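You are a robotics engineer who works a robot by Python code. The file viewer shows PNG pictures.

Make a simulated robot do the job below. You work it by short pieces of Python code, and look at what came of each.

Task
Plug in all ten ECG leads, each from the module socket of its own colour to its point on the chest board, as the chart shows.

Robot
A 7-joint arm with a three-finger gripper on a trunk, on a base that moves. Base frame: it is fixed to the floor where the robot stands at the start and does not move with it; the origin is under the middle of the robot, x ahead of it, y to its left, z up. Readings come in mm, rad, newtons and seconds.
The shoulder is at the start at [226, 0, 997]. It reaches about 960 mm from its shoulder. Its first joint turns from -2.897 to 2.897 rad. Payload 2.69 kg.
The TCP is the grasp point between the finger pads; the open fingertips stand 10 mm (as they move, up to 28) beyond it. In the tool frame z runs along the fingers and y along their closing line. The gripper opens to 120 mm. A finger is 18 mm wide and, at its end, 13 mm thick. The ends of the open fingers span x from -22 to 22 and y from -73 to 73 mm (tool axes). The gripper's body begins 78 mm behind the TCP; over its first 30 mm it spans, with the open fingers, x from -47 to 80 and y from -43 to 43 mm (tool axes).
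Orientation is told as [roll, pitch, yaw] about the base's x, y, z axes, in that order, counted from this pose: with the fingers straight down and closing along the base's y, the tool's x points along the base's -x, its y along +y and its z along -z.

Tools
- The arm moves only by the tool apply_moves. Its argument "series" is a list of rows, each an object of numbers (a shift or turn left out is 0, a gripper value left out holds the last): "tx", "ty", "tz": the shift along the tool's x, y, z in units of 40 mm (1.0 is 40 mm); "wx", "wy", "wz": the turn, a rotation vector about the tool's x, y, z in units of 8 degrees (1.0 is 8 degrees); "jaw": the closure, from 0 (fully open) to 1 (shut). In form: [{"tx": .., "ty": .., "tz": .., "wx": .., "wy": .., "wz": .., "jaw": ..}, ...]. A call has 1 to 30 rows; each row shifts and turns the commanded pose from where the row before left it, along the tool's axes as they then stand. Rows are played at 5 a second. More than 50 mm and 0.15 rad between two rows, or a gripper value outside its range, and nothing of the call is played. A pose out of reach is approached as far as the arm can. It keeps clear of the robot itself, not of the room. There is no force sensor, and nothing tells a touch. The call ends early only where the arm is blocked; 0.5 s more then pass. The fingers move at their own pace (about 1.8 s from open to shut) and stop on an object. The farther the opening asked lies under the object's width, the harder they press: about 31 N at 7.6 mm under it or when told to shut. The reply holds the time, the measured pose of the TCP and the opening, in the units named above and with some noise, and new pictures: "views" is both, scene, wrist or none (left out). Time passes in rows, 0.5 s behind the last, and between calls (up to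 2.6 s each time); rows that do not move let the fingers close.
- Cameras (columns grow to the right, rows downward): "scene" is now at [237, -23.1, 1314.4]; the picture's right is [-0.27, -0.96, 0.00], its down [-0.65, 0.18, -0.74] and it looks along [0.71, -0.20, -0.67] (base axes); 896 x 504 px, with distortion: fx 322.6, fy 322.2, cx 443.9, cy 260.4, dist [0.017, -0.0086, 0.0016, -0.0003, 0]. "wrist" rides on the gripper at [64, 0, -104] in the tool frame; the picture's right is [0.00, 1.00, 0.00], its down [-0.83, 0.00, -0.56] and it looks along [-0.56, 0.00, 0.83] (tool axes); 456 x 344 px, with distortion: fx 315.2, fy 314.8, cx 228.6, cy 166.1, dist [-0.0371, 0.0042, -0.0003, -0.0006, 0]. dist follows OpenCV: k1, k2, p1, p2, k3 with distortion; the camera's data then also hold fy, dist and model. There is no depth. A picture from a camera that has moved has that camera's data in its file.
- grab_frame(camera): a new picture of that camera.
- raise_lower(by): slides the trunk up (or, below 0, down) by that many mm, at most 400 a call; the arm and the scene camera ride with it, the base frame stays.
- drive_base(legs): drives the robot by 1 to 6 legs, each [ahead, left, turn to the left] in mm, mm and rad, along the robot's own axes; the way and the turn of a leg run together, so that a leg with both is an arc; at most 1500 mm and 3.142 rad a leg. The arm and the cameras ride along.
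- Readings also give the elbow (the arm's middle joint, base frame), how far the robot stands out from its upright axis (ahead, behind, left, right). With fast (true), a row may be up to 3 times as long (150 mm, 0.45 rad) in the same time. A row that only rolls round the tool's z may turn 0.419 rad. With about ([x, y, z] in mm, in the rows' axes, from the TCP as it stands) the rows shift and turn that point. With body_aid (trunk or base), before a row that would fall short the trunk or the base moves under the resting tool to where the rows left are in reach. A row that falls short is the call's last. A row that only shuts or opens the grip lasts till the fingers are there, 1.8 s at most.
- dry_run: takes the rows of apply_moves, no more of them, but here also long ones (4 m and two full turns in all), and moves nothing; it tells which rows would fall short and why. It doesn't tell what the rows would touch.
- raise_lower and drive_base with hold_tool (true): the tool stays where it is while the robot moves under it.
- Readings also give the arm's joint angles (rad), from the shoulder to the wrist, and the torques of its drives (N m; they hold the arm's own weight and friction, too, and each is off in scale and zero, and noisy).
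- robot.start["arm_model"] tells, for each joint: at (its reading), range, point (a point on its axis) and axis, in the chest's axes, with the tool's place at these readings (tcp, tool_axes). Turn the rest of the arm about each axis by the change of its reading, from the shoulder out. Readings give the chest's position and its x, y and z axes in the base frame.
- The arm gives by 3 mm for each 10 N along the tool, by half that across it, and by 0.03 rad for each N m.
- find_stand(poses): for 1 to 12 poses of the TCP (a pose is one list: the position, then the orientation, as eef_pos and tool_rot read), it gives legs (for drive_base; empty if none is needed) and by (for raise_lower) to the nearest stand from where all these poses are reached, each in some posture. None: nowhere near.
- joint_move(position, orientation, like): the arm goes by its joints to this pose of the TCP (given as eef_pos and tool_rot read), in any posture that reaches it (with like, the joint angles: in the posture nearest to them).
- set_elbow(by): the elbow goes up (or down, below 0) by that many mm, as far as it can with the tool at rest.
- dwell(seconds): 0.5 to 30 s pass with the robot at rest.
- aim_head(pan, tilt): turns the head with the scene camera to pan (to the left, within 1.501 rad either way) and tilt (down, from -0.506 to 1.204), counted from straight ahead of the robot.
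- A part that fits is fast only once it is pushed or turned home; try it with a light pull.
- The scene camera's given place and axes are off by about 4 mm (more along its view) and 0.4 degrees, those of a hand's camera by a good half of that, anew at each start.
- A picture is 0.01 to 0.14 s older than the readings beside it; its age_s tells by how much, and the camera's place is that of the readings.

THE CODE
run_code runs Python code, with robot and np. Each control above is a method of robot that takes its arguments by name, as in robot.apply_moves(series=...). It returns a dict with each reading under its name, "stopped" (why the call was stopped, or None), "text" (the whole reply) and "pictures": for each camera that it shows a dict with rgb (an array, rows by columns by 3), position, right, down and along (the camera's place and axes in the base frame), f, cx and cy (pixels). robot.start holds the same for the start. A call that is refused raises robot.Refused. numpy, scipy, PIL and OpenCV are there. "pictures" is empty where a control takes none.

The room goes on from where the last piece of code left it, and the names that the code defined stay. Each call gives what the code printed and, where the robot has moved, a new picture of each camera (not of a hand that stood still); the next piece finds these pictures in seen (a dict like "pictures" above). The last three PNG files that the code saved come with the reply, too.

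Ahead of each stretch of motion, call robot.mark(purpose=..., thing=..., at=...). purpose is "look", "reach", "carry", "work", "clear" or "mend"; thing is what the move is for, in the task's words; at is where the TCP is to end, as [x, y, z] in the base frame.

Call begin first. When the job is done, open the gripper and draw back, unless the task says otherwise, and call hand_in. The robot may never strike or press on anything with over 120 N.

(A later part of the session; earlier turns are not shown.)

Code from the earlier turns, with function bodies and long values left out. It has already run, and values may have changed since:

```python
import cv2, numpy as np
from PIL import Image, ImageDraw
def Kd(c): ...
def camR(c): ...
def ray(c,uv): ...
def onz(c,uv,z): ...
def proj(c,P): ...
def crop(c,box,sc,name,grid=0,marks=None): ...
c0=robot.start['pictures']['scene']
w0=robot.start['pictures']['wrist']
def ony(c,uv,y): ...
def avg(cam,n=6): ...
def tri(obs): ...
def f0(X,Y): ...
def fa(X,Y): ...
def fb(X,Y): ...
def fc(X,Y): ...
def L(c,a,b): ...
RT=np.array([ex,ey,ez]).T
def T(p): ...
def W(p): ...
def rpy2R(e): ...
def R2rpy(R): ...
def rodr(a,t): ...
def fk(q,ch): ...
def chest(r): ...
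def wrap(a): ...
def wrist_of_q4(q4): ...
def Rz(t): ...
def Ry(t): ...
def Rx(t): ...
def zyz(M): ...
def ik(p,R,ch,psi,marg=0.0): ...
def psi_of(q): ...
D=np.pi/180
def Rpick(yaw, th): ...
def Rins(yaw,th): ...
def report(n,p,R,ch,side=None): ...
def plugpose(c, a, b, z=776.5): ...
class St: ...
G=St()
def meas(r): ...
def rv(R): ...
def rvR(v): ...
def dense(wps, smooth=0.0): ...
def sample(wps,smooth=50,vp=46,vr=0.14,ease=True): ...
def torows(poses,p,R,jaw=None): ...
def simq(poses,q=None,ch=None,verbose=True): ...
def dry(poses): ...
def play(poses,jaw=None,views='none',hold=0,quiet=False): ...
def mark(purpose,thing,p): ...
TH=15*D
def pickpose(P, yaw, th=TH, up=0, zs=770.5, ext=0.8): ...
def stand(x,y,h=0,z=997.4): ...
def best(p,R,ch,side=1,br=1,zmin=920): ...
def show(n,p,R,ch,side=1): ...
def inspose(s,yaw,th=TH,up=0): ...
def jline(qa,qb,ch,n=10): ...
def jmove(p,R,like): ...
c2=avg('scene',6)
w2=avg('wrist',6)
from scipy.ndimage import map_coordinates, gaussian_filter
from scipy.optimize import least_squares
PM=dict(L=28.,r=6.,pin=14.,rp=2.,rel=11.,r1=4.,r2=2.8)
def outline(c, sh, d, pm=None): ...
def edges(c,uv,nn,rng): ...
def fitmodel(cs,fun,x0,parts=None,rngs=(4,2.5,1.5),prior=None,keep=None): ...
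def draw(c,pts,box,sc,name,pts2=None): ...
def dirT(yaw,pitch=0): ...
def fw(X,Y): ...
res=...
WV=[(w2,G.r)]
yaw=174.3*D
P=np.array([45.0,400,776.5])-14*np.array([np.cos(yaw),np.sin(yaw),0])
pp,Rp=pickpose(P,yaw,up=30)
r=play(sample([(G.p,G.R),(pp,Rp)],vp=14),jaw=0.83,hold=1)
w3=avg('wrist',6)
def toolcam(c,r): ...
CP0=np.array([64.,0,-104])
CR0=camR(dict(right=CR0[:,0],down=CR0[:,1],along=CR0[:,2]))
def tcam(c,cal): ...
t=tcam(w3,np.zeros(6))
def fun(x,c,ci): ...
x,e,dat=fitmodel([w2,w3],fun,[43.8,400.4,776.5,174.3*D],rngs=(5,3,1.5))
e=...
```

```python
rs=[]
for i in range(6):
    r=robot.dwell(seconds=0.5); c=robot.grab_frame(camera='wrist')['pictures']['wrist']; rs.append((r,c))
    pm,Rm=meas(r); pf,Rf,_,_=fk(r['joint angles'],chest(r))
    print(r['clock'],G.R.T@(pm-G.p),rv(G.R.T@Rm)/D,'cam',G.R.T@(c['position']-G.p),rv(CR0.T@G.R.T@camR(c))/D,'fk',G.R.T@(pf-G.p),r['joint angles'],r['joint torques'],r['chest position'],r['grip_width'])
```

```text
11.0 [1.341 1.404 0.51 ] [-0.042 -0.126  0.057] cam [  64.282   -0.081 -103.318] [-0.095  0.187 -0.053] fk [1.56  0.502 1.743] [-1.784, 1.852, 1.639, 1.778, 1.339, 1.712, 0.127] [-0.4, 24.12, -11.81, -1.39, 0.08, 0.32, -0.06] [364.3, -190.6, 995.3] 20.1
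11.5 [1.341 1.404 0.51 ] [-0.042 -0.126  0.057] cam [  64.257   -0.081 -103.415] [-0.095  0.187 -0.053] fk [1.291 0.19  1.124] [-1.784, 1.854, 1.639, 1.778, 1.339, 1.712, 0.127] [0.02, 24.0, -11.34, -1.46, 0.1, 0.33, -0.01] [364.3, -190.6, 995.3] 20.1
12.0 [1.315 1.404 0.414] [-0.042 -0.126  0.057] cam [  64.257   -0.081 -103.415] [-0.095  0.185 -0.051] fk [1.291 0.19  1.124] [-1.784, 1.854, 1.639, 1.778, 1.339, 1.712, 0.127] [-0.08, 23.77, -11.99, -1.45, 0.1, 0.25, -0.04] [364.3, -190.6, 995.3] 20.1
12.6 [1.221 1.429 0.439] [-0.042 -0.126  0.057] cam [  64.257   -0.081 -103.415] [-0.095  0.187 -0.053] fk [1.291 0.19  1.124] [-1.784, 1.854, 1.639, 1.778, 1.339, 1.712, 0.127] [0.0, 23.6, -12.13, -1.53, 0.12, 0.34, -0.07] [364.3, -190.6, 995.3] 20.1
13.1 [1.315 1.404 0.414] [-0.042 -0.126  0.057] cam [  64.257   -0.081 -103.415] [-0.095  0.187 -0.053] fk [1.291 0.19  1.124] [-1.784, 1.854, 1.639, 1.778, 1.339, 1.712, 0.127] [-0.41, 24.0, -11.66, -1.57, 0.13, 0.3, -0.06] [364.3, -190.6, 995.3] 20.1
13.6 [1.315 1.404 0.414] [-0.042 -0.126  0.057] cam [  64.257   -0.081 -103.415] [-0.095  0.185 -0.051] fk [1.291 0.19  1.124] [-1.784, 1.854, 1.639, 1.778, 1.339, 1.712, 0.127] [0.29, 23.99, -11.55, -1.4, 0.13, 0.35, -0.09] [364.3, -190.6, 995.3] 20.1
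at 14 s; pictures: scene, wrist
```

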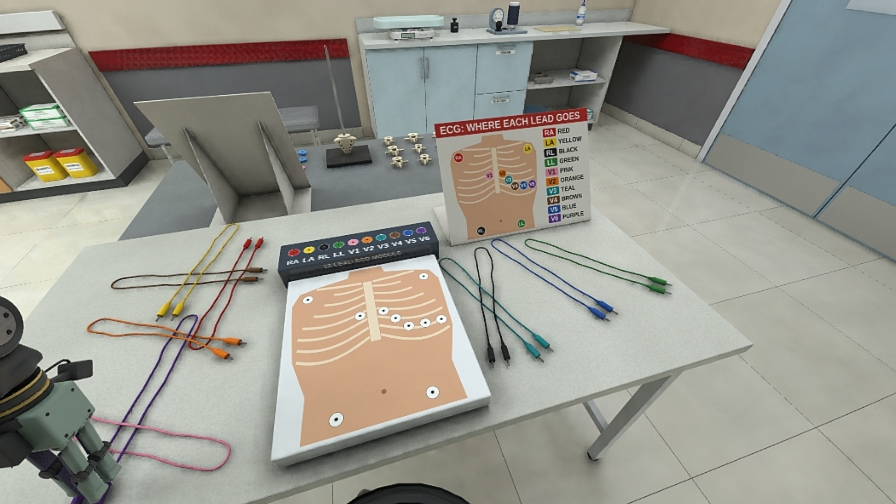

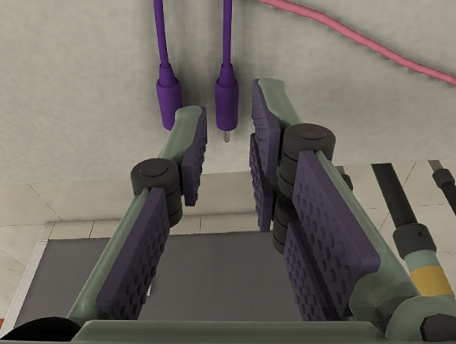

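```python
CAL=np.zeros(6); CAL[:3]=-1.55*CR0[:,1]
def toolof(c):
    R=camR(c)@CR0.T; return np.array(c['position'])-R@CP0,R
def calcam(c,cal=None):
    cal=CAL if cal is None else cal
    p,R=toolof(c); t=dict(c); Rc=R@CR0@rvR(cal[3:6]); t.update(position=p+R@(CP0+cal[:3]),right=Rc[:,0],down=Rc[:,1],along=Rc[:,2],tool=(p,R)); return t
w3b=avg('wrist',6)
print(toolof(w2)[0]-WV[0][1]['eef_pos'])
for c in (w2,w3,w3b):
    c=calcam(c)
    x1,e,dat=fitmodel([c],lambda x,c,ci:outline(c,W([x[0],x[1],776.5]),dirT(x[2]),dict(PM,r=x[3],pin=x[4],rp=x[5])),[43.8,400.4,174.3*D,6.1,14.5,1.9],rngs=(5,3,1.5));print(x1,x1[2]/D,e)
x,e,dat=fitmodel([calcam(w2),calcam(w3b)],lambda x,c,ci:outline(c,W(x[:3]),dirT(x[3]),dict(PM,r=x[4],pin=x[5],rp=x[6])),[44.8,400.4,776.5,174.3*D,6.1,14.5,1.9],rngs=(5,3,1.5));print(x,x[3]/D,e)
# purple tips in the first scene picture against the hand view
print(T(tri([(c0,f0(236,717)),(calcam(w2),fw(797,875))])[0]),T(tri([(c0,f0(194,718)),(calcam(w2),fw(338,865))])[0]))
```

```text
[-1.195 -0.127 -0.438]
[ 45.784 400.227   3.043   6.207  15.295   1.849] 174.34844531693224 0.09119897999435325
[ 42.962 401.148   3.041   6.216  14.514   1.741] 174.23198910191172 0.07050398190377336
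[ 42.946 401.021   3.04    6.226  14.758   1.839] 174.15858319591314 0.08614798916803777
[ 48.549 400.293 782.969   3.04    5.945  14.037   1.733] 174.19111023816174 0.30360647965198934
[ 35.378 398.868 781.396] [ 38.6   427.97  781.433]
at 14 s; pictures: none, as the robot has not moved
```

```python
PM.update(r=6.0,pin=14.,rp=1.8)
def look(n=5,settle=0.5):
    if settle: G.r=robot.dwell(seconds=settle)
    c=calcam(avg('wrist',n)); p,R=c['tool']
    print('cam-tool T',T(p).round(2),'lag',((p-G.p)@RT).round(2),(rv(R@G.R.T)@RT/D).round(2),'w',G.r['grip_width'],'tau',G.r['joint torques'])
    return c
yaw=174.2*D; P=np.array([47.5,400.5,782])-14*np.array([np.cos(yaw),np.sin(yaw),0])
pp,Rp=pickpose(P,yaw,zs=779)
mark('reach','purple lead (V6), first plug',pp)
r=play(sample([(G.p,G.R),(pp,Rp)],vp=8))
w4=look()
cs=[calcam(w2),calcam(w3b),w4]
def vis(o,u): return True
x,e,dat=fitmodel(cs,lambda x,c,ci:outline(c,W([x[0],x[1]+x[7]*(ci==0),x[2]]),dirT(x[3]),dict(PM,r=x[4],pin=x[5],rp=x[6])),[48.5,400.8,783,174.3*D,6.,14.,1.8,-.5],rngs=(3,2,1.5));print(x,x[3]/D,e)
draw(w4,proj(w4,[o[1] for o in outline(w4,W(x[:3]),dirT(x[3]))]),(170,60,290,200),7,'a.png')
```

```text
t 14.7 T [ 76.7 395.5 812.9] err [ 0.05 -2.03  1.16] [-0.05  0.07  0.06] w 20.1 q [-1.773, 1.827, 1.67, 1.777, 1.367, 1.688, 0.12] tau [0.54, 22.25, -11.05, -1.64, 0.46, 0.1, -0.18] elbow [-219.  348. 1085.]
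cam-tool T [ 77.15 397.09 812.66] lag [ 0.5  -0.45  0.92] [-0.09  0.11  0.3 ] w 20.1 tau [-0.05, 22.71, -10.89, -1.54, 0.5, 0.05, -0.16]
[ 47.684 400.392 781.602   3.041   5.96   14.059   1.759  -0.31 ] 174.24212815288635 0.26890953400084994
at 15 s; pictures: scene, wrist, a.png
```

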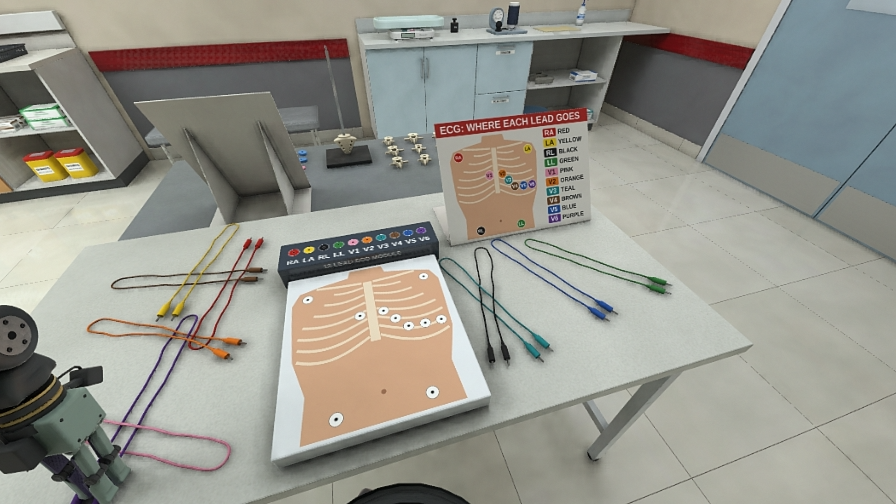

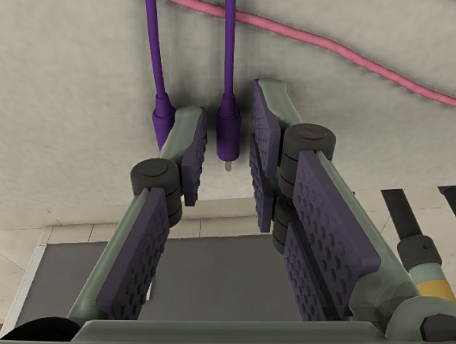

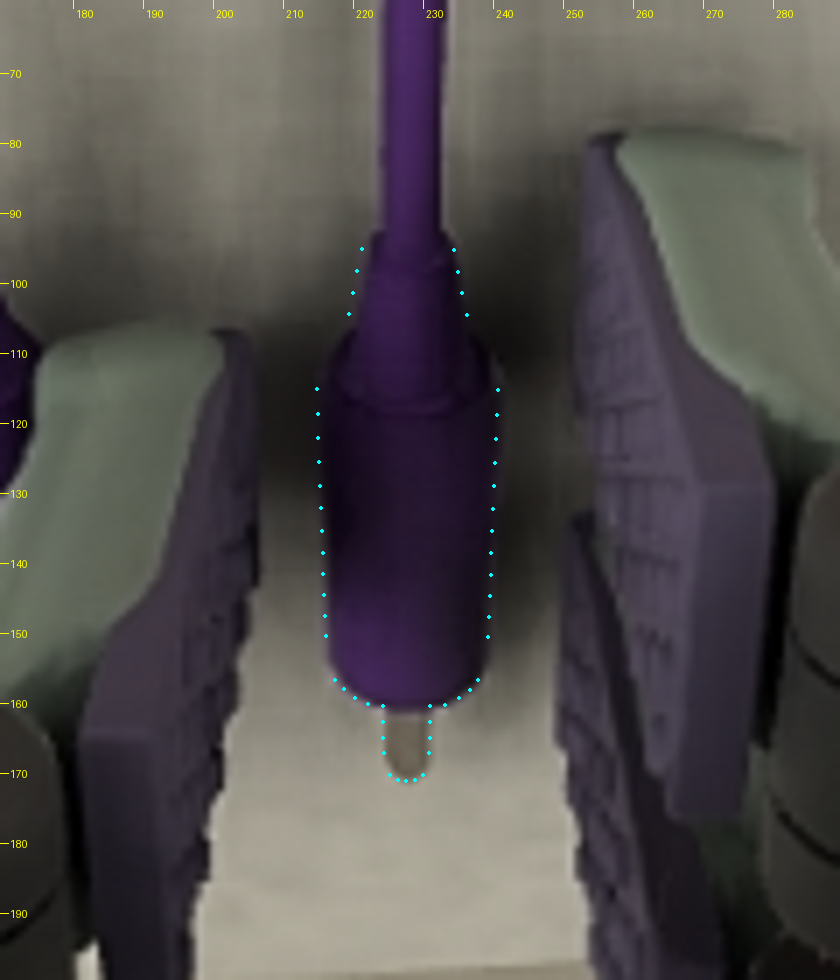

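```python
P=np.array([47.7,400.4,782])-14*np.array([np.cos(yaw),np.sin(yaw),0])
for zs in (775.5,773.5):
    pp,Rp=pickpose(P,yaw,zs=zs)
    r=play([(pp,Rp)],quiet=True); w5=look()
    p,R=w5['tool'];print('corner',T(p+R@[22,0,28]))
    x1,e,dat=fitmodel([w5],lambda x,c,ci:outline(c,W([x[0],x[1],781.6]),dirT(x[2])),[47.7,400.4,174.3*D],rngs=(3,1.5));print(x1,x1[2]/D,e,'in tool',R.T@(W([x1[0],x1[1],781.6])-p))
crop(w5,(170,60,290,200),7,'a.png',grid=10)
```

```text
cam-tool T [ 76.08 397.71 813.68] lag [-0.76  0.27  5.45] [-0.15 -0.    0.3 ] w 20.1 tau [0.47, 19.96, -8.67, -1.15, 0.51, -0.29, -0.12]
corner [ 90.022 396.285 780.949]
[ 45.454 401.072   3.04 ] 174.16307031887823 0.15271368390571322 in tool [-21.467  -0.494  38.959]
cam-tool T [ 76.01 397.69 813.63] lag [-0.83  0.25  7.39] [-0.22 -0.1   0.3 ] w 19.9 tau [1.18, 17.68, -7.02, -1.02, 0.5, -0.55, -0.15]
corner [ 90.009 396.22  780.914]
[ 45.393 401.05    3.04 ] 174.18461581587934 0.15699561067237125 in tool [-21.544  -0.532  38.86 ]
at 17 s; pictures: scene, wrist, a.png
```

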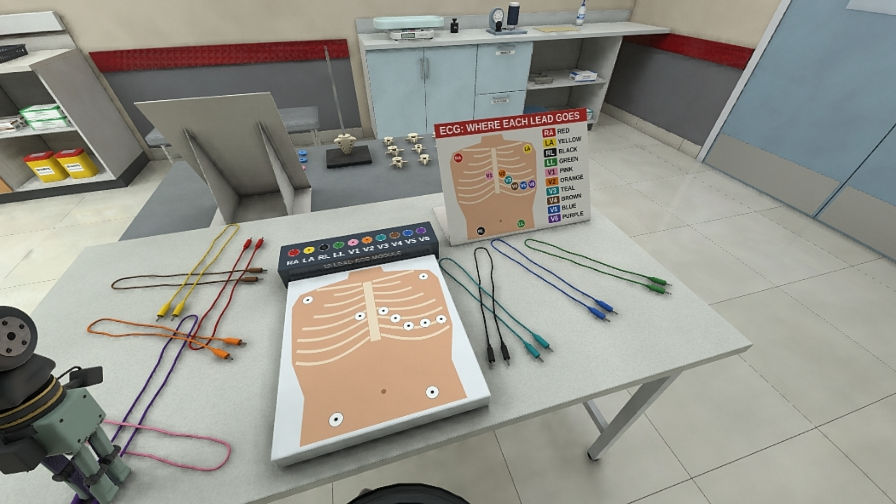

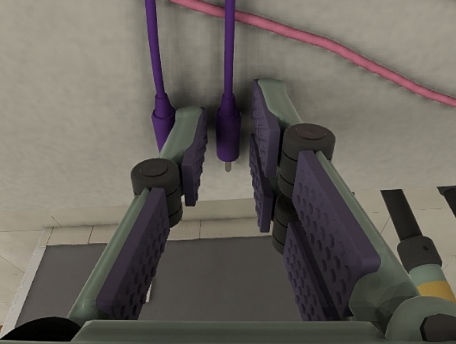

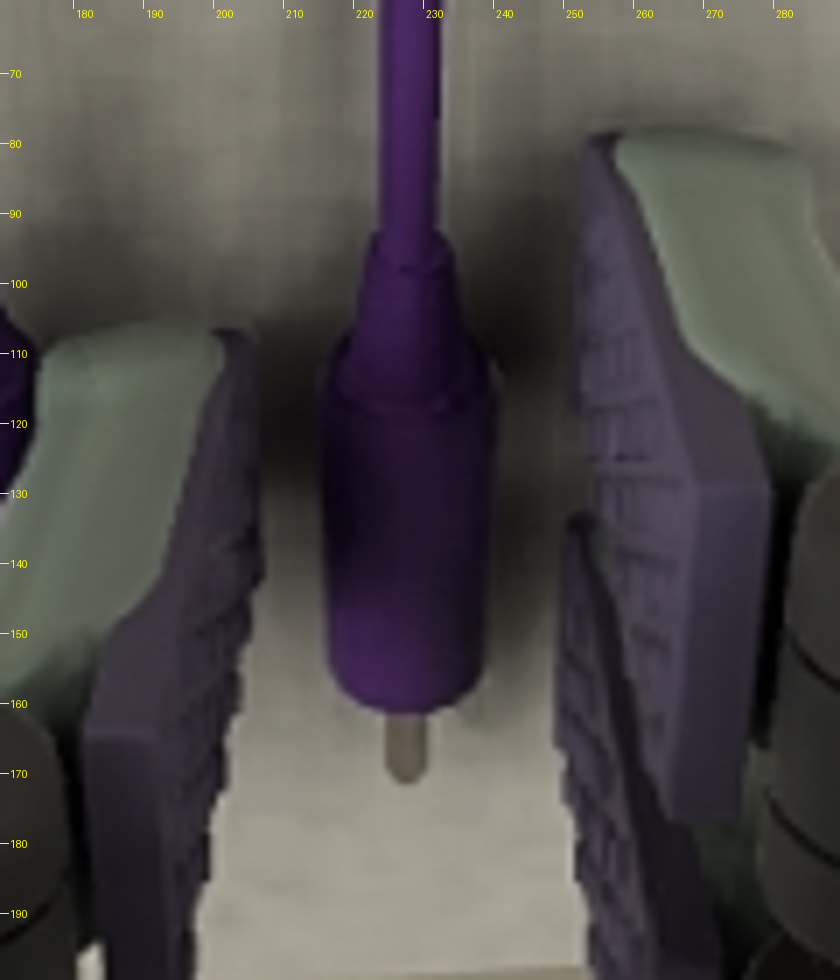

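```python
def ortho(c,z,xr,yr,res=0.5):
    xs=np.arange(xr[1],xr[0],-res);ys=np.arange(yr[1],yr[0],-res);X,Y=np.meshgrid(xs,ys,indexing='ij')
    P=W(np.stack([X,Y,np.full_like(X,z)],-1).reshape(-1,3))
    Q=(P-c['position'])@camR(c);x=Q[:,0]/Q[:,2];y=Q[:,1]/Q[:,2];k1,k2,p1,p2,_=c['dist'];r2=x*x+y*y;f=1+k1*r2+k2*r2*r2
    u=c['f']*(x*f+2*p1*x*y+p2*(r2+2*x*x))+c['cx'];v=c['fy']*(y*f+p1*(r2+2*y*y)+2*p2*x*y)+c['cy']
    bad=(Q[:,2]<=0)|(r2>4);u[bad]=-9
    return cv2.remap(c['rgb'],u.reshape(X.shape).astype(np.float32),v.reshape(X.shape).astype(np.float32),cv2.INTER_CUBIC)
cs=[calcam(w2),calcam(w3b),w4]
ims=[ortho(c,780,(-20,170),(250,540),.5) for c in cs]
Image.fromarray(np.vstack(ims)).save('a.png')
def hp(im):
    g=np.log(im.astype(float).mean(-1)+5); return (gaussian_filter(g,1.5)-gaussian_filter(g,6)).astype(np.float32)
H=[hp(i) for i in ims]
for a,b in ((0,1),(1,2)):
  for (x,y) in [(60,490),(50,470),(60,330),(50,310),(70,300),(75,500),(40,340),(100,490),(100,320),(110,350)]:
    i=int((170-x)*2);j=int((540-y)*2);t=H[a][i-30:i+30,j-30:j+30];s=H[b][i-44:i+44,j-44:j+44]
    m=cv2.matchTemplate(s,t,cv2.TM_CCOEFF_NORMED);k=np.unravel_index(m.argmax(),m.shape);print(a,b,(x,y),-(np.array(k)-14)/2,round(float(m.max()),2))
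```

```text
0 1 (60, 490) [1. 0.] 0.95
0 1 (50, 470) [1. 0.] 0.93
0 1 (60, 330) [0.  0.5] 0.83
0 1 (50, 310) [0.  0.5] 0.9
0 1 (70, 300) [7. 5.] 0.07
0 1 (75, 500) [ 1.  -0.5] 0.14
0 1 (40, 340) [ 0. -7.] 0.16
0 1 (100, 490) [-7.  6.] 0.06
0 1 (100, 320) [-7. -7.] 0.07
0 1 (110, 350) [ 3.5 -7. ] 0.01
1 2 (60, 490) [ 0.5 -1. ] 0.8
1 2 (50, 470) [-6.5  0. ] 0.21
1 2 (60, 330) [-2. -7.] 0.48
1 2 (50, 310) [2. 1.] 0.55
1 2 (70, 300) [-3.5  7. ] 0.97
1 2 (75, 500) [-2.5 -6.5] 1.0
1 2 (40, 340) [7. 6.] 0.25
1 2 (100, 490) [-5.5 -4.5] 1.0
1 2 (100, 320) [-7. -2.] 0.06
1 2 (110, 350) [-7.  7.] 0.03
at 17 s; pictures: a.png
```

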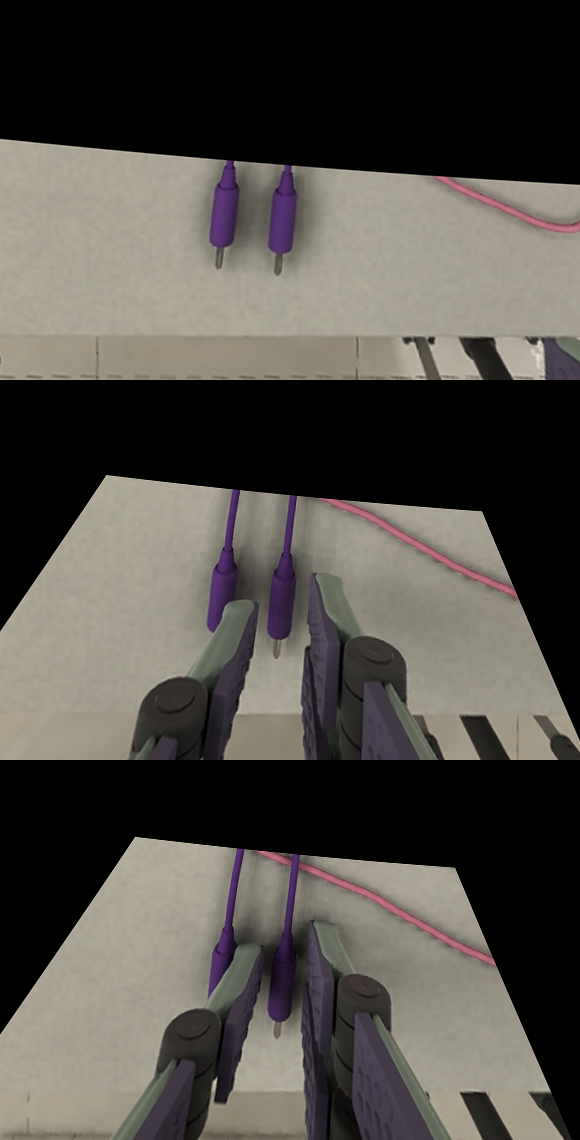

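```python
ZT=780.
for c in (calcam(w2),calcam(w3b),w4,w5):
    x1,e,dat=fitmodel([c],lambda x,c,ci:outline(c,W([x[0],x[1],785.6]),dirT(x[2]),dict(PM,r=x[3],pin=x[4],rp=x[5],L=26)),[50,400.4,174.3*D,5.7,14,1.8],rngs=(4,3,1.5));print(x1,x1[2]/D,e)
    p,R=c['tool'];print('   in tool',R.T@(W([x1[0],x1[1],785.6])-p))
c=calcam(w2)
for n,p in dict(rear=(807,236),relend=(807,68)).items(): print(n,T(onz(c,fw(*p),785.6)))
g=(w5['rgb']/255.)**0.5*255
crop(g.astype(np.uint8),(200,80,260,180),10,'a.png',grid=10)
```

```text
[ 50.465 399.808   3.043   5.963  14.252   1.772] 174.36939652615104 0.0920364274220034
   in tool [  4.881  -1.765 131.116]
[ 50.927 400.175   3.04    5.813  13.878   1.702] 174.18010438691246 0.09937205643014978
   in tool [-10.284  -1.21   51.614]
[ 51.796 399.868   3.039   5.696  13.34    1.673] 174.14072256786972 0.12441332245990636
   in tool [-17.573  -0.384  32.769]
[ 49.523 400.651   3.039   5.77   13.485   1.72 ] 174.14895638390973 0.1933447834885193
   in tool [-18.562  -0.515  33.928]
rear [ 77.22  397.125 785.6  ]
relend [ 86.248 396.367 785.6  ]
at 17 s; pictures: a.png
```

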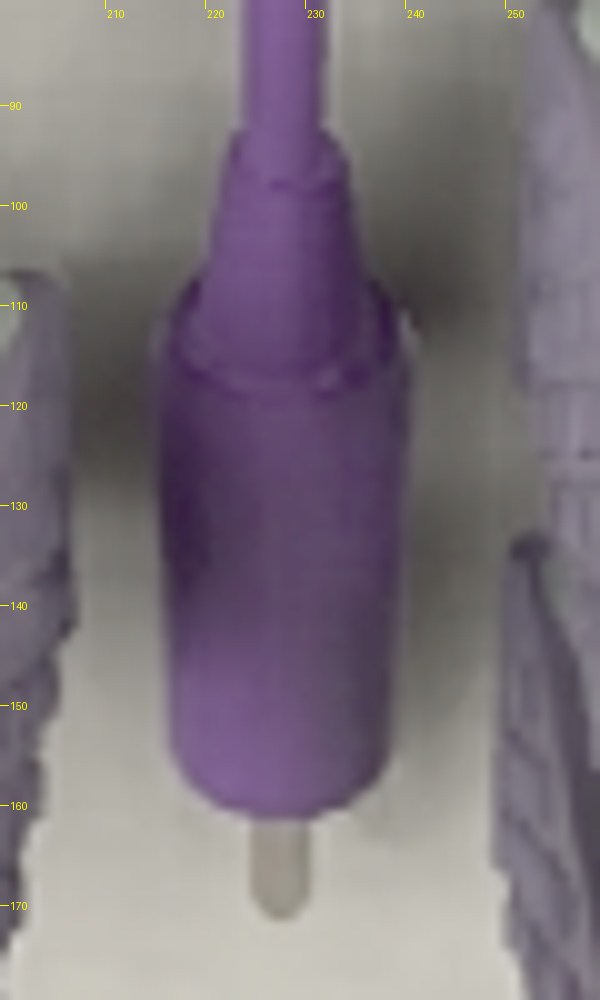

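```python
PM.update(r=5.7,L=26.7,pin=13.6,rp=1.72,rel=9.2,r1=4.2,r2=2.5)
RP=5.6
def axis_tool(th,c=0):
    d=np.array([-np.cos(th),0,np.sin(th)]); n=np.array([-np.sin(th),0,-np.cos(th)])
    return np.array([22,0,28.])+(RP-c)*n,d,n
def inhand(c,th,a0=43,c0_=0,free=False,parts=None,rngs=(4,2.5,1.5)):
    t=tcam(c,CAL); o,d,n=axis_tool(th,c0_); ey_=np.array([0,1.,0])
    def pose(x):
        dd=d+x[2]*ey_+(x[3]*n if free else 0); dd=dd/np.linalg.norm(dd)
        return o+x[0]*d+x[1]*ey_+(x[4]*n if free else 0),dd
    x,e,dat=fitmodel([t],lambda x,c,ci:outline(c,*pose(x)),[a0,0,0]+([0,0] if free else []),rngs=rngs,parts=parts)
    sh,dd=pose(x); print('a %.2f (corner %.2f) y %.2f yaw %.2f'%(x[0],44*np.cos(th),x[1],x[2]/D),'pitch,n',x[3:]*[1/D,1] if free else '','res %.2f'%e,'sh',sh)
    return x,sh,dd,t
x,sh,dd,t=inhand(w5,TH,39.5)
d=dirT(yaw); pp=G.p+[0,0,780.2-773.5]-d*(43.3-x[0])+G.R[:,1]*x[1]
r=play([(G.p+[0,0,780.6-773.5],G.R),(pp,G.R)],quiet=True); w6=look()
x,sh,dd,t=inhand(w6,TH,43)
draw(t,proj(t,[o[1] for o in outline(t,sh,dd)]),(190,70,270,190),8,'a.png')
```

```text
a 39.76 (corner 42.50) y -0.52 yaw -0.42 pitch,n  res 0.19 sh [-17.851  -0.517  32.88 ]
cam-tool T [ 80.28 397.08 813.07] lag [-0.14 -0.52  0.13] [-0.05  0.18  0.34] w 20.4 tau [-0.13, 24.02, -12.06, -1.19, 0.12, 0.33, -0.11]
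a 41.46 (corner 42.50) y 0.45 yaw -0.15 pitch,n  res 0.15 sh [-19.5     0.447  33.322]
at 19 s; pictures: scene, wrist, a.png
```

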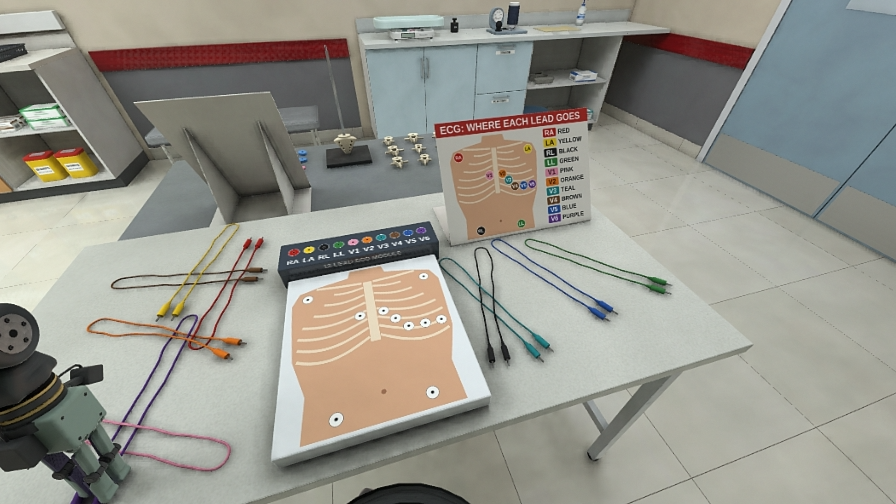

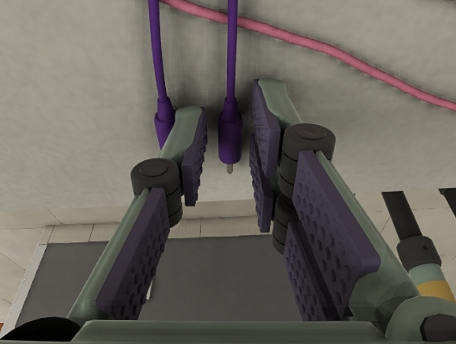

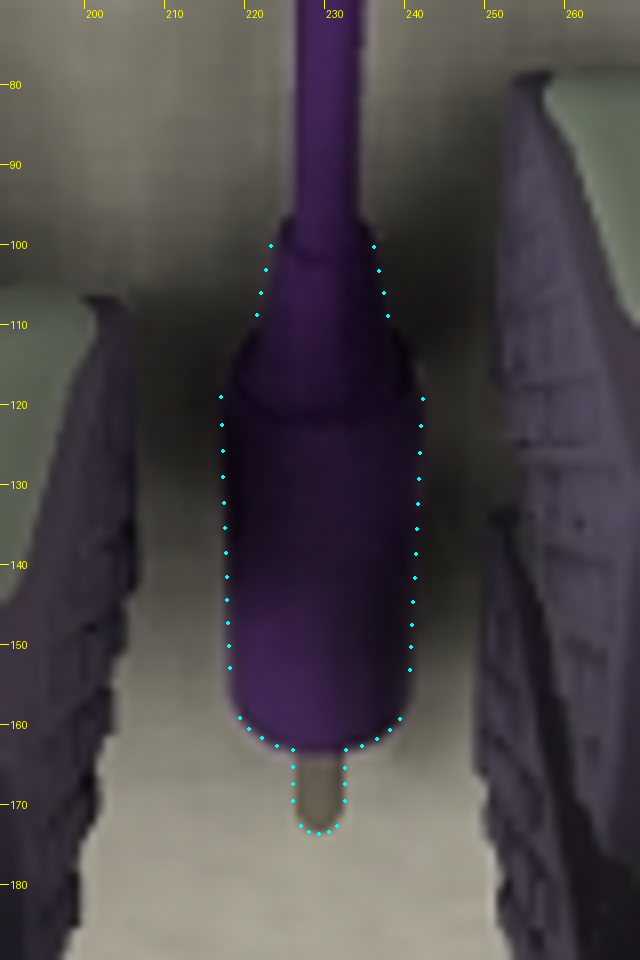

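```python
r=play([(G.p+[0,0,-1.4]+.3*G.R[:,1],G.R)],quiet=True); w7=look()
x,sh,dd,t=inhand(w7,TH,43)
if 42.3<x[0]<44.3:
    r=play([(G.p,G.R)],jaw=1.0); w8=look()
    x,sh,dd,t=inhand(w8,TH,43,parts=('sh','pin','tip','rel'))
draw(t,proj(t,[o[1] for o in outline(t,sh,dd)]),(190,70,270,190),8,'a.png')
```

```text
cam-tool T [ 80.27 397.05 812.85] lag [-0.12 -0.25  1.31] [-0.14  0.1   0.33] w 19.9 tau [-0.49, 22.13, -10.89, -1.27, 0.16, 0.13, -0.03]
a 41.87 (corner 42.50) y 0.47 yaw -0.23 pitch,n  res 0.16 sh [-19.888   0.468  33.426]
at 20 s; pictures: scene, wrist, a.png
```

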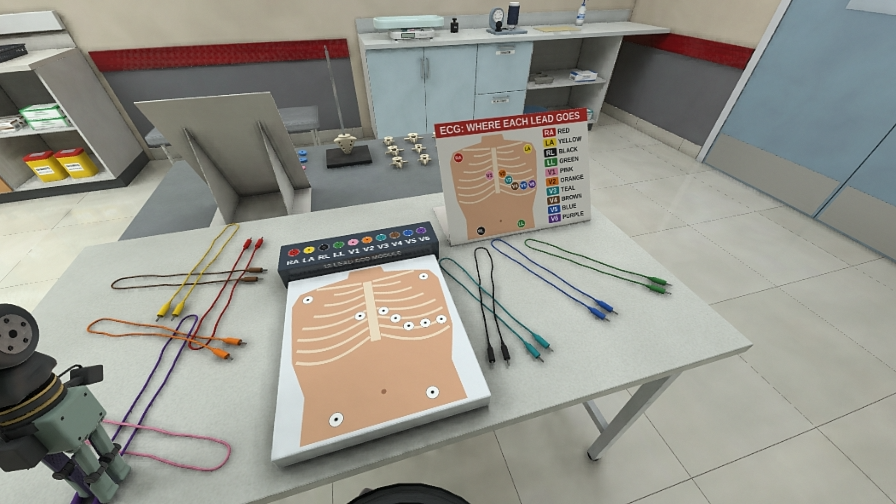

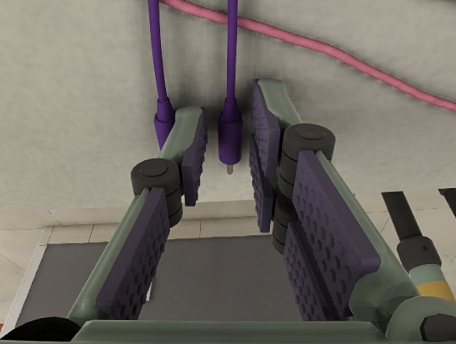

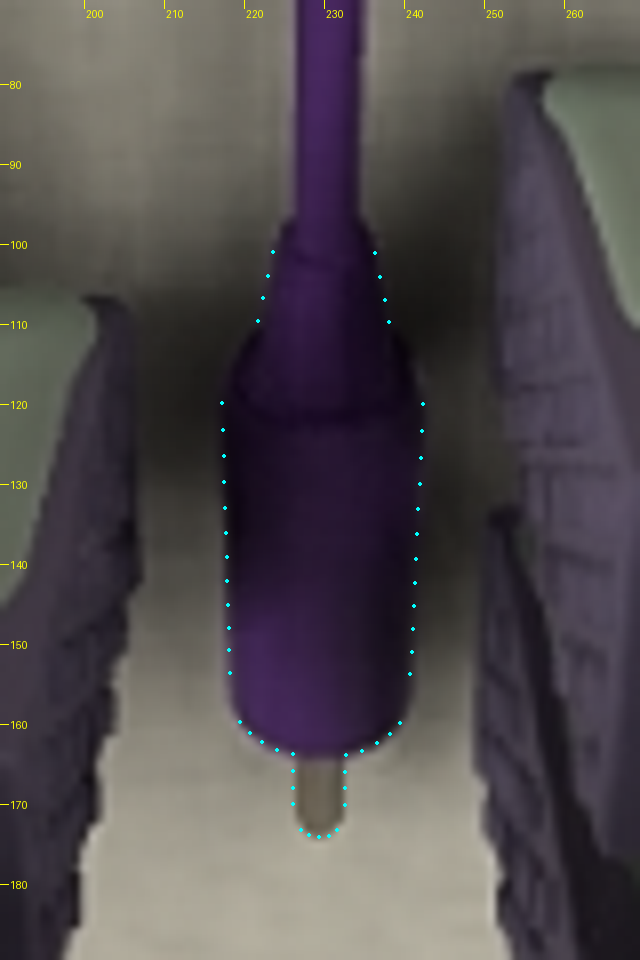

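```python
p1=G.p-d*1.4+.2*G.R[:,1]
r=play([(p1+[0,0,1.5],G.R),(p1+[0,0,1.5],G.R),(p1+[0,0,.7],G.R)],quiet=True); w7=look()
x,sh,dd,t=inhand(w7,TH,43)
if 42.6<x[0]<44.3:
    r=play([(G.p,G.R)],jaw=1.0); w8=look()
    x,sh,dd,t=inhand(w8,TH,43,parts=('sh','pin','tip','rel'))
draw(t,proj(t,[o[1] for o in outline(t,sh,dd)]),(190,70,270,190),8,'a.png')
```

```text
cam-tool T [ 81.   396.75 812.47] lag [-0.76 -0.21  0.23] [-0.11  0.18  0.37] w 20.5 tau [-0.03, 22.69, -10.88, -1.54, 0.2, 0.14, -0.05]
a 43.84 (corner 42.50) y -0.03 yaw -0.15 pitch,n  res 0.14 sh [-21.793  -0.027  33.937]
t 22.6 T [ 84.1 395.8 814.4] err [ 2.37 -1.13  2.16] [-0.17 -0.03  0.03] w 0.1 q [-1.759, 1.829, 1.669, 1.763, 1.363, 1.689, 0.12] tau [-1.65, 20.35, -8.58, -0.67, 0.0, 0.41, -0.11] elbow [-214.  350. 1084.]
cam-tool T [ 83.32 397.48 814.16] lag [1.55 0.52 1.92] [-0.04 -0.22  0.39] w 0.1 tau [-0.78, 20.6, -8.43, -0.66, -0.09, 0.57, -0.09]
a 40.10 (corner 42.50) y -0.27 yaw 0.53 pitch,n  res 0.52 sh [-18.182  -0.268  32.969]
at 23 s; pictures: scene, wrist, a.png
```

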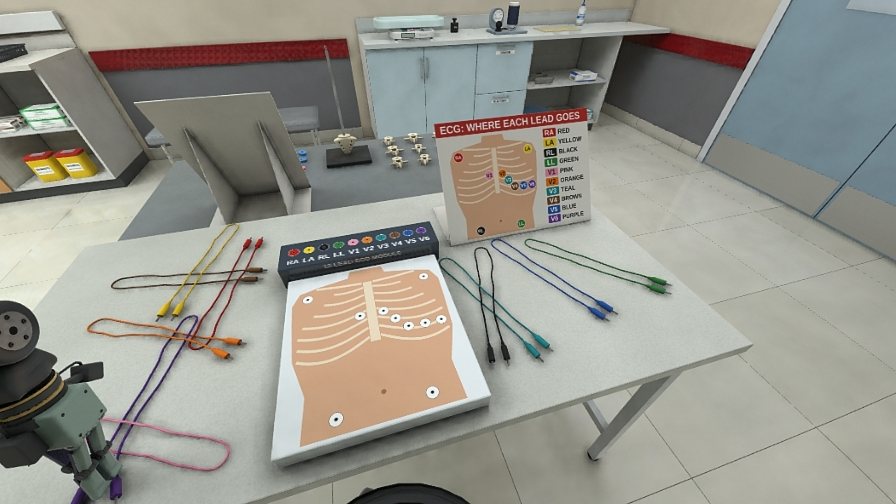

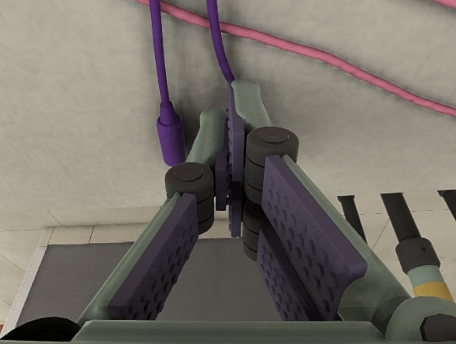

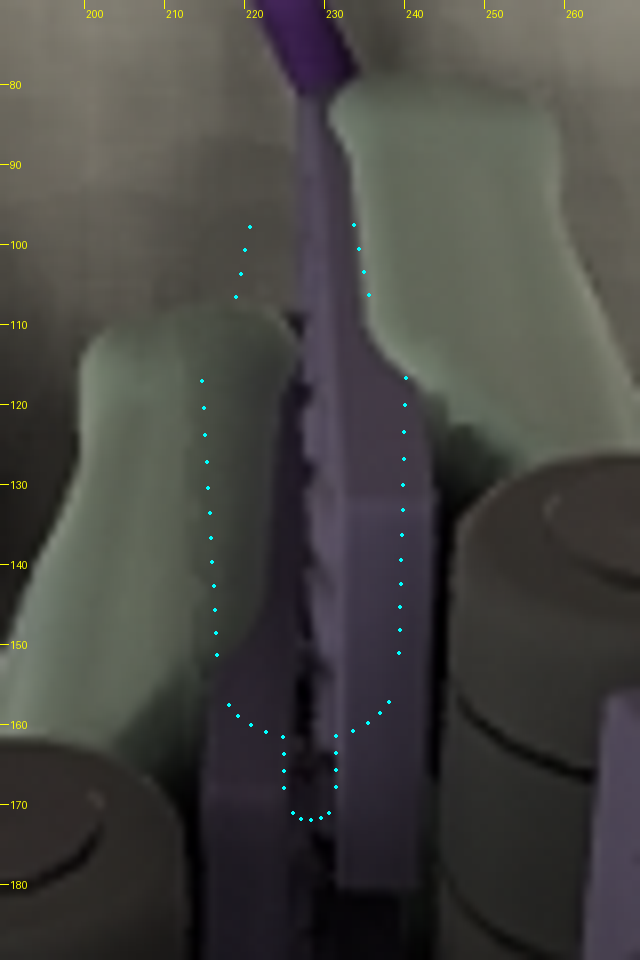

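```python
c3=avg('scene',6)
p,R=G.p,G.R
box=(0,290,150,504);sc=6
im=crop(c3,box,sc,None,grid=20); d_=ImageDraw.Draw(im)
def line3(d_,c,box,sc,P,col):
    uv=proj(c,P); d_.line([((u+.5-box[0])*sc,(v+.5-box[1])*sc) for u,v in uv],fill=col)
for y,col in ((43,(255,0,0)),(0,(0,255,255))):
    line3(d_,c3,box,sc,[p+R@[x,y,z] for x,z in [(-47,-78),(47,-78),(47,-108),(-47,-108),(-47,-78)]],col)
line3(d_,c3,box,sc,[p+R@[x,13,z] for x,z in [(-22,28),(22,28),(22,-14),(-22,-14),(-22,28)]],(255,255,0))
line3(d_,c3,box,sc,[p+R@[0,0,z] for z in (28,-235)],(0,255,0))
im.save('a.png')
```

```text
at 23 s; pictures: a.png
```

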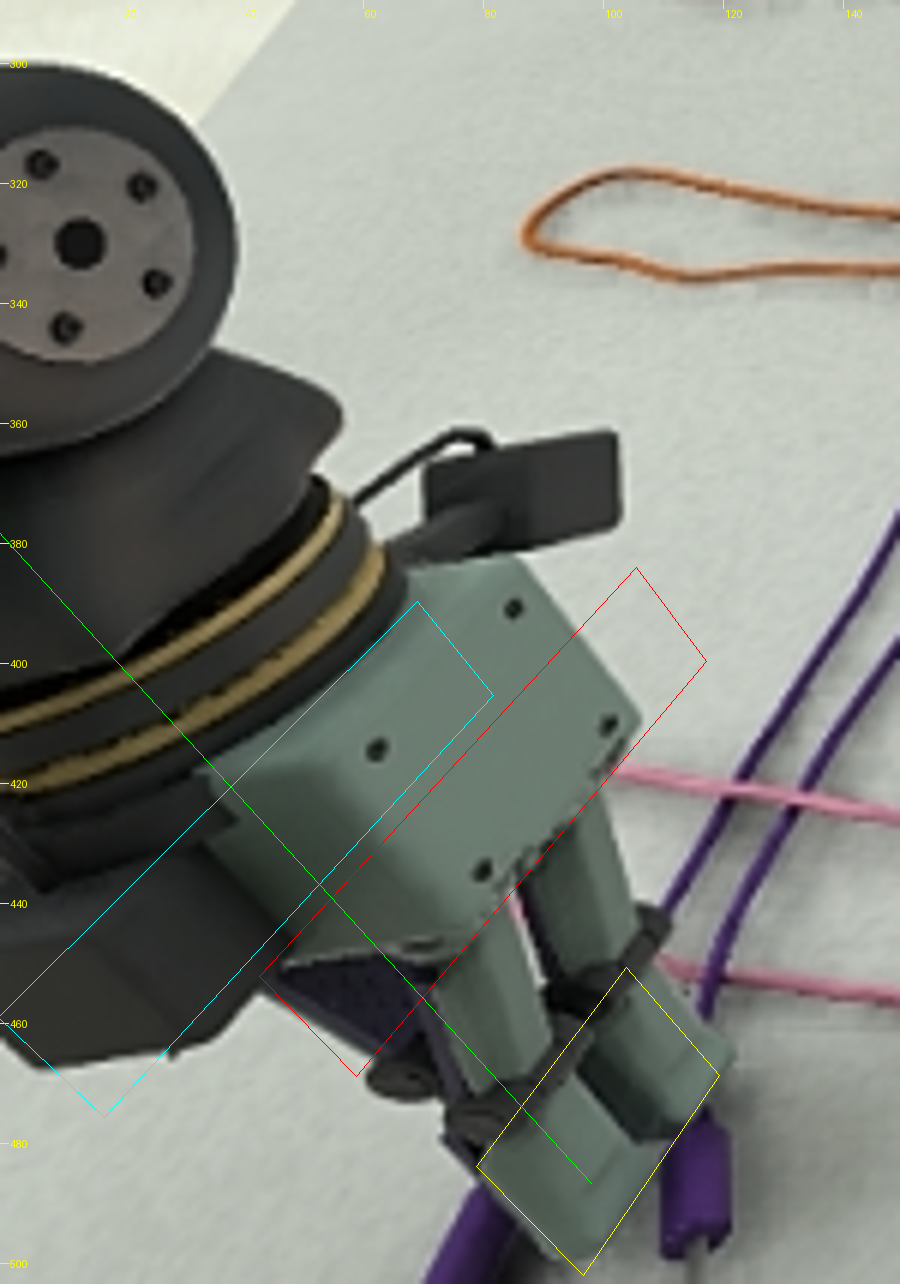

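```python
RP=5.6; LB=26.7
def pickpose(sh,yaw,th,up=0,zs=780.,ext=0.6,phi=0.):
    # sh: shoulder centre (table frame x,y). the low finger corner rests at the surface
    R=Rpick(yaw,th); d=dirT(yaw)
    corner=W([sh[0],sh[1],zs])-d*(44*np.cos(th)+ext)
    p=corner-R@np.array([22,0,28.])
    if phi:
        Q=rodr(d,phi); c=W([sh[0],sh[1],zs+RP]); R=Q@R; p=c+Q@(p-c)
        low=min((p+R@np.array(v))[2] for v in ([22,RP,28],[9,-RP-10,28])); p=p+R@np.array([np.sin(th),0,np.cos(th)])*(low-zs)/np.cos(phi)
    return p+[0,0,up],R
def jw(w): return 1-w/118.5
print(T(onz(c3,(116,497),785.6)),T(onz(c2,(100,502),785.6)))
TH=8*D
pp,Rp=pickpose((51,384),180*D,TH,up=32)
mark('mend','purple lead (V6), first plug',pp)
r=play(sample([(G.p,G.R),(G.p+[0,0,18],G.R),(pp,Rp)],smooth=16,vp=12),jaw=lambda i,n: jw(22) if i>=1 else None)
w=look()
crop(w,(150,20,310,200),5,'a.png',grid=10)
```

```text
[ 54.067 368.402 785.6  ] [ 53.455 386.826 785.6  ]
t 24.9 T [ 76.5 385.1 842.3] err [-0.81  1.05 -0.49] [-0.    0.02  0.14] w 21.9 q [-1.866, 1.847, 1.571, 1.848, 1.309, 1.635, 0.019] tau [-0.5, 22.26, -12.1, -1.81, -0.07, 0.17, -0.08] elbow [-251.  338. 1096.]
cam-tool T [ 76.39 384.83 841.49] lag [-0.9   0.83 -1.3 ] [-0.08 -0.02  0.37] w 21.9 tau [0.21, 22.8, -11.59, -1.28, 0.02, 0.19, -0.08]
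at 26 s; pictures: scene, wrist, a.png
```

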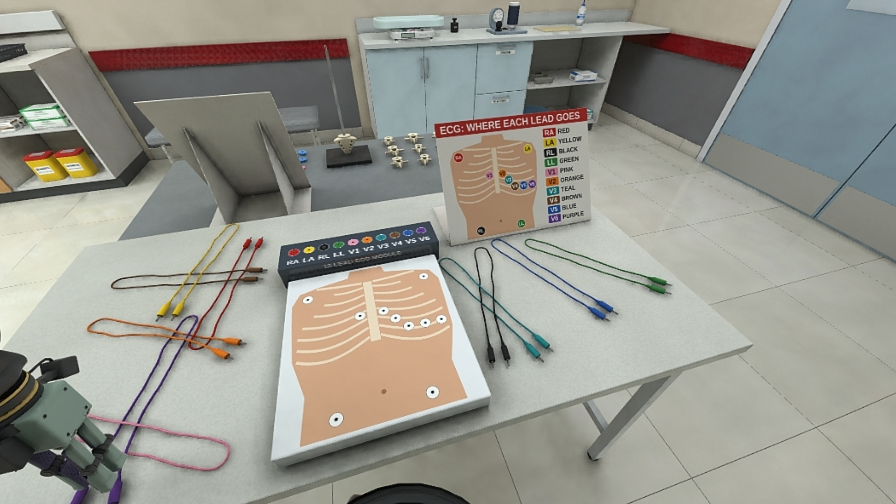

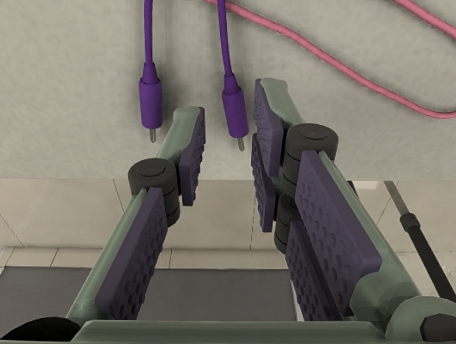

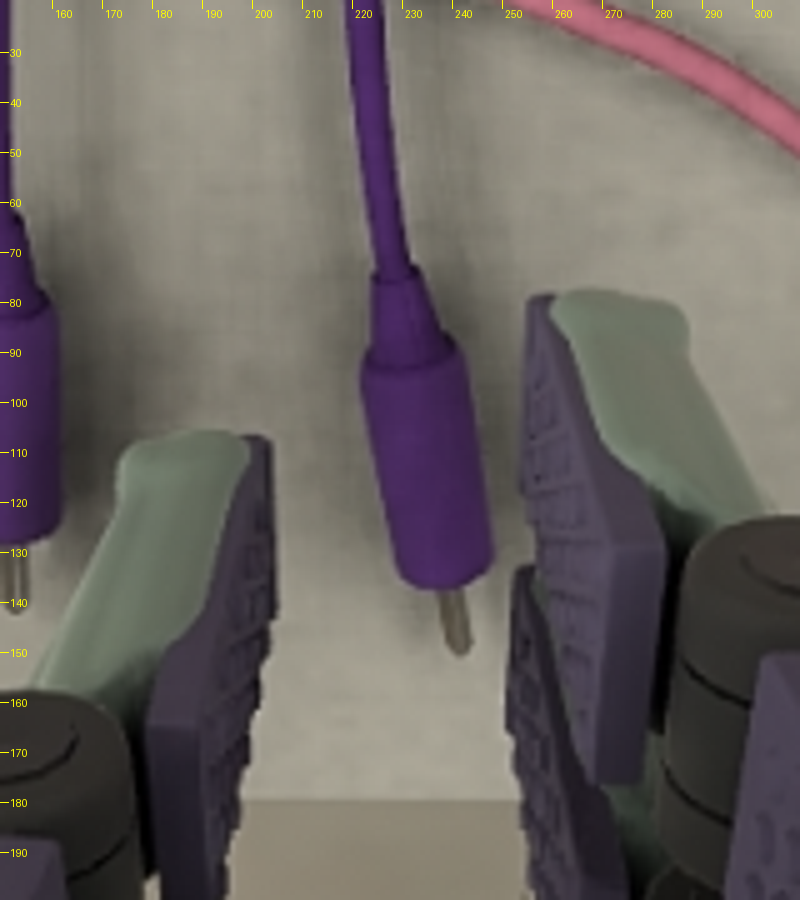

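```python
def cmdcam(c,p=None,R=None):
    p=G.p if p is None else p; R=G.R if R is None else R
    t=dict(c); Rc=R@CR0@rvR(CAL[3:6]); t.update(position=p+R@(CP0+CAL[:3]),right=Rc[:,0],down=Rc[:,1],along=Rc[:,2],tool=(p,R)); return t
def fitflat(c,shpx,rearpx,zs=780.):
    z=zs+RP; a=T(onz(c,shpx,z)); b=T(onz(c,rearpx,z)); y0=np.arctan2(*(a-b)[1::-1])
    x,e,dat=fitmodel([c],lambda x,c,ci:outline(c,W([x[0],x[1],z]),dirT(x[2])),[a[0],a[1],y0],rngs=(4,2.5,1.5,1.5))
    print('plug',x[:2].round(2),'yaw %.1f res %.2f'%(x[2]/D,e)); return x
for c in (w,cmdcam(w)):
    fitflat(c,(151.5,123),(150,81)); x=fitflat(c,(238,132),(231.5,91))
fitflat(calcam(w2),fw(322,680),fw(292,230))
pp,Rp=pickpose(x[:2],x[2],TH,zs=779.6)
mark('reach','purple lead (V6), first plug',pp)
r=play(sample([(G.p,G.R),(pp+[0,0,14],Rp),(pp,Rp)],smooth=8,vp=10),quiet=True)
w=look()
x,sh,dd,t=inhand(w,TH,44)
draw(t,proj(t,[o[1] for o in outline(t,sh,dd)]),(190,70,270,190),7,'a.png')
```

```text
plug [ 55.02 428.02] yaw 173.6 res 0.19
plug [ 49.01 378.83] yaw -170.4 res 0.13
plug [ 55.18 427.81] yaw 173.2 res 0.15
plug [ 48.84 378.19] yaw -170.8 res 0.17
plug [ 53.   428.47] yaw 173.6 res 0.29
cam-tool T [ 73.87 383.17 812.45] lag [-0.92  0.78  2.06] [-0.07 -0.06  0.15] w 21.9 tau [0.21, 21.32, -10.84, -0.94, 0.02, 0.17, -0.05]
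a 44.25 (corner 43.57) y -0.71 yaw 0.12 pitch,n  res 0.12 sh [-22.6    -0.713  28.613]
at 28 s; pictures: scene, wrist, a.png
```

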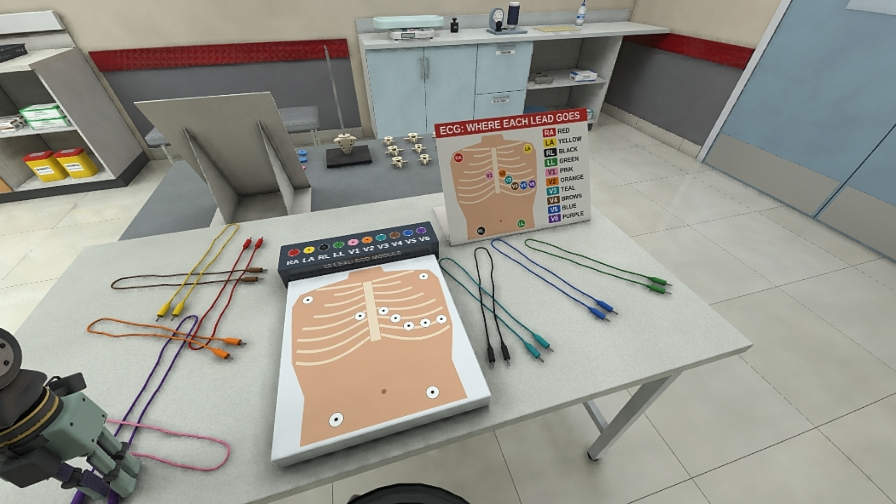

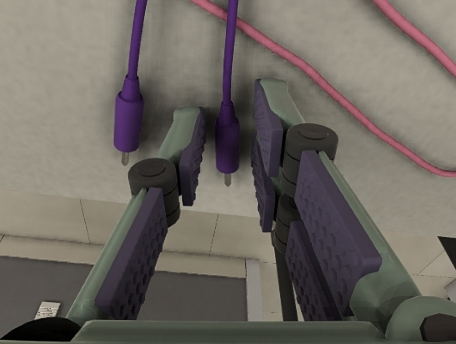

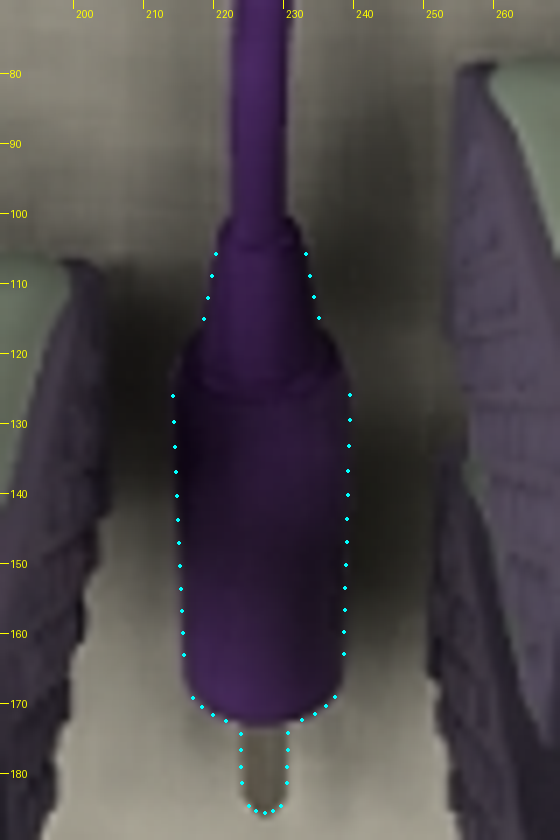

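```python
r=play([(G.p,G.R)],jaw=jw(6.0),quiet=True); w=look()
x,sh,dd,t=inhand(w,TH,44,parts=('sh','pin','tip','rel'))
g=dict(t);g['rgb']=((w['rgb']/255.)**0.6*255).astype(np.uint8)
draw(g,proj(t,[o[1] for o in outline(t,sh,dd)]),(190,70,270,200),7,'a.png')
```

```text
cam-tool T [ 73.5  383.06 810.71] lag [-1.28  0.67  0.32] [-0.02 -0.01  0.19] w 12.0 tau [-0.23, 23.05, -12.04, -0.98, 0.0, 0.16, -0.08]
a 44.93 (corner 43.57) y -0.21 yaw -0.42 pitch,n  res 0.26 sh [-23.276  -0.214  28.708]
at 29 s; pictures: scene, wrist, a.png
```

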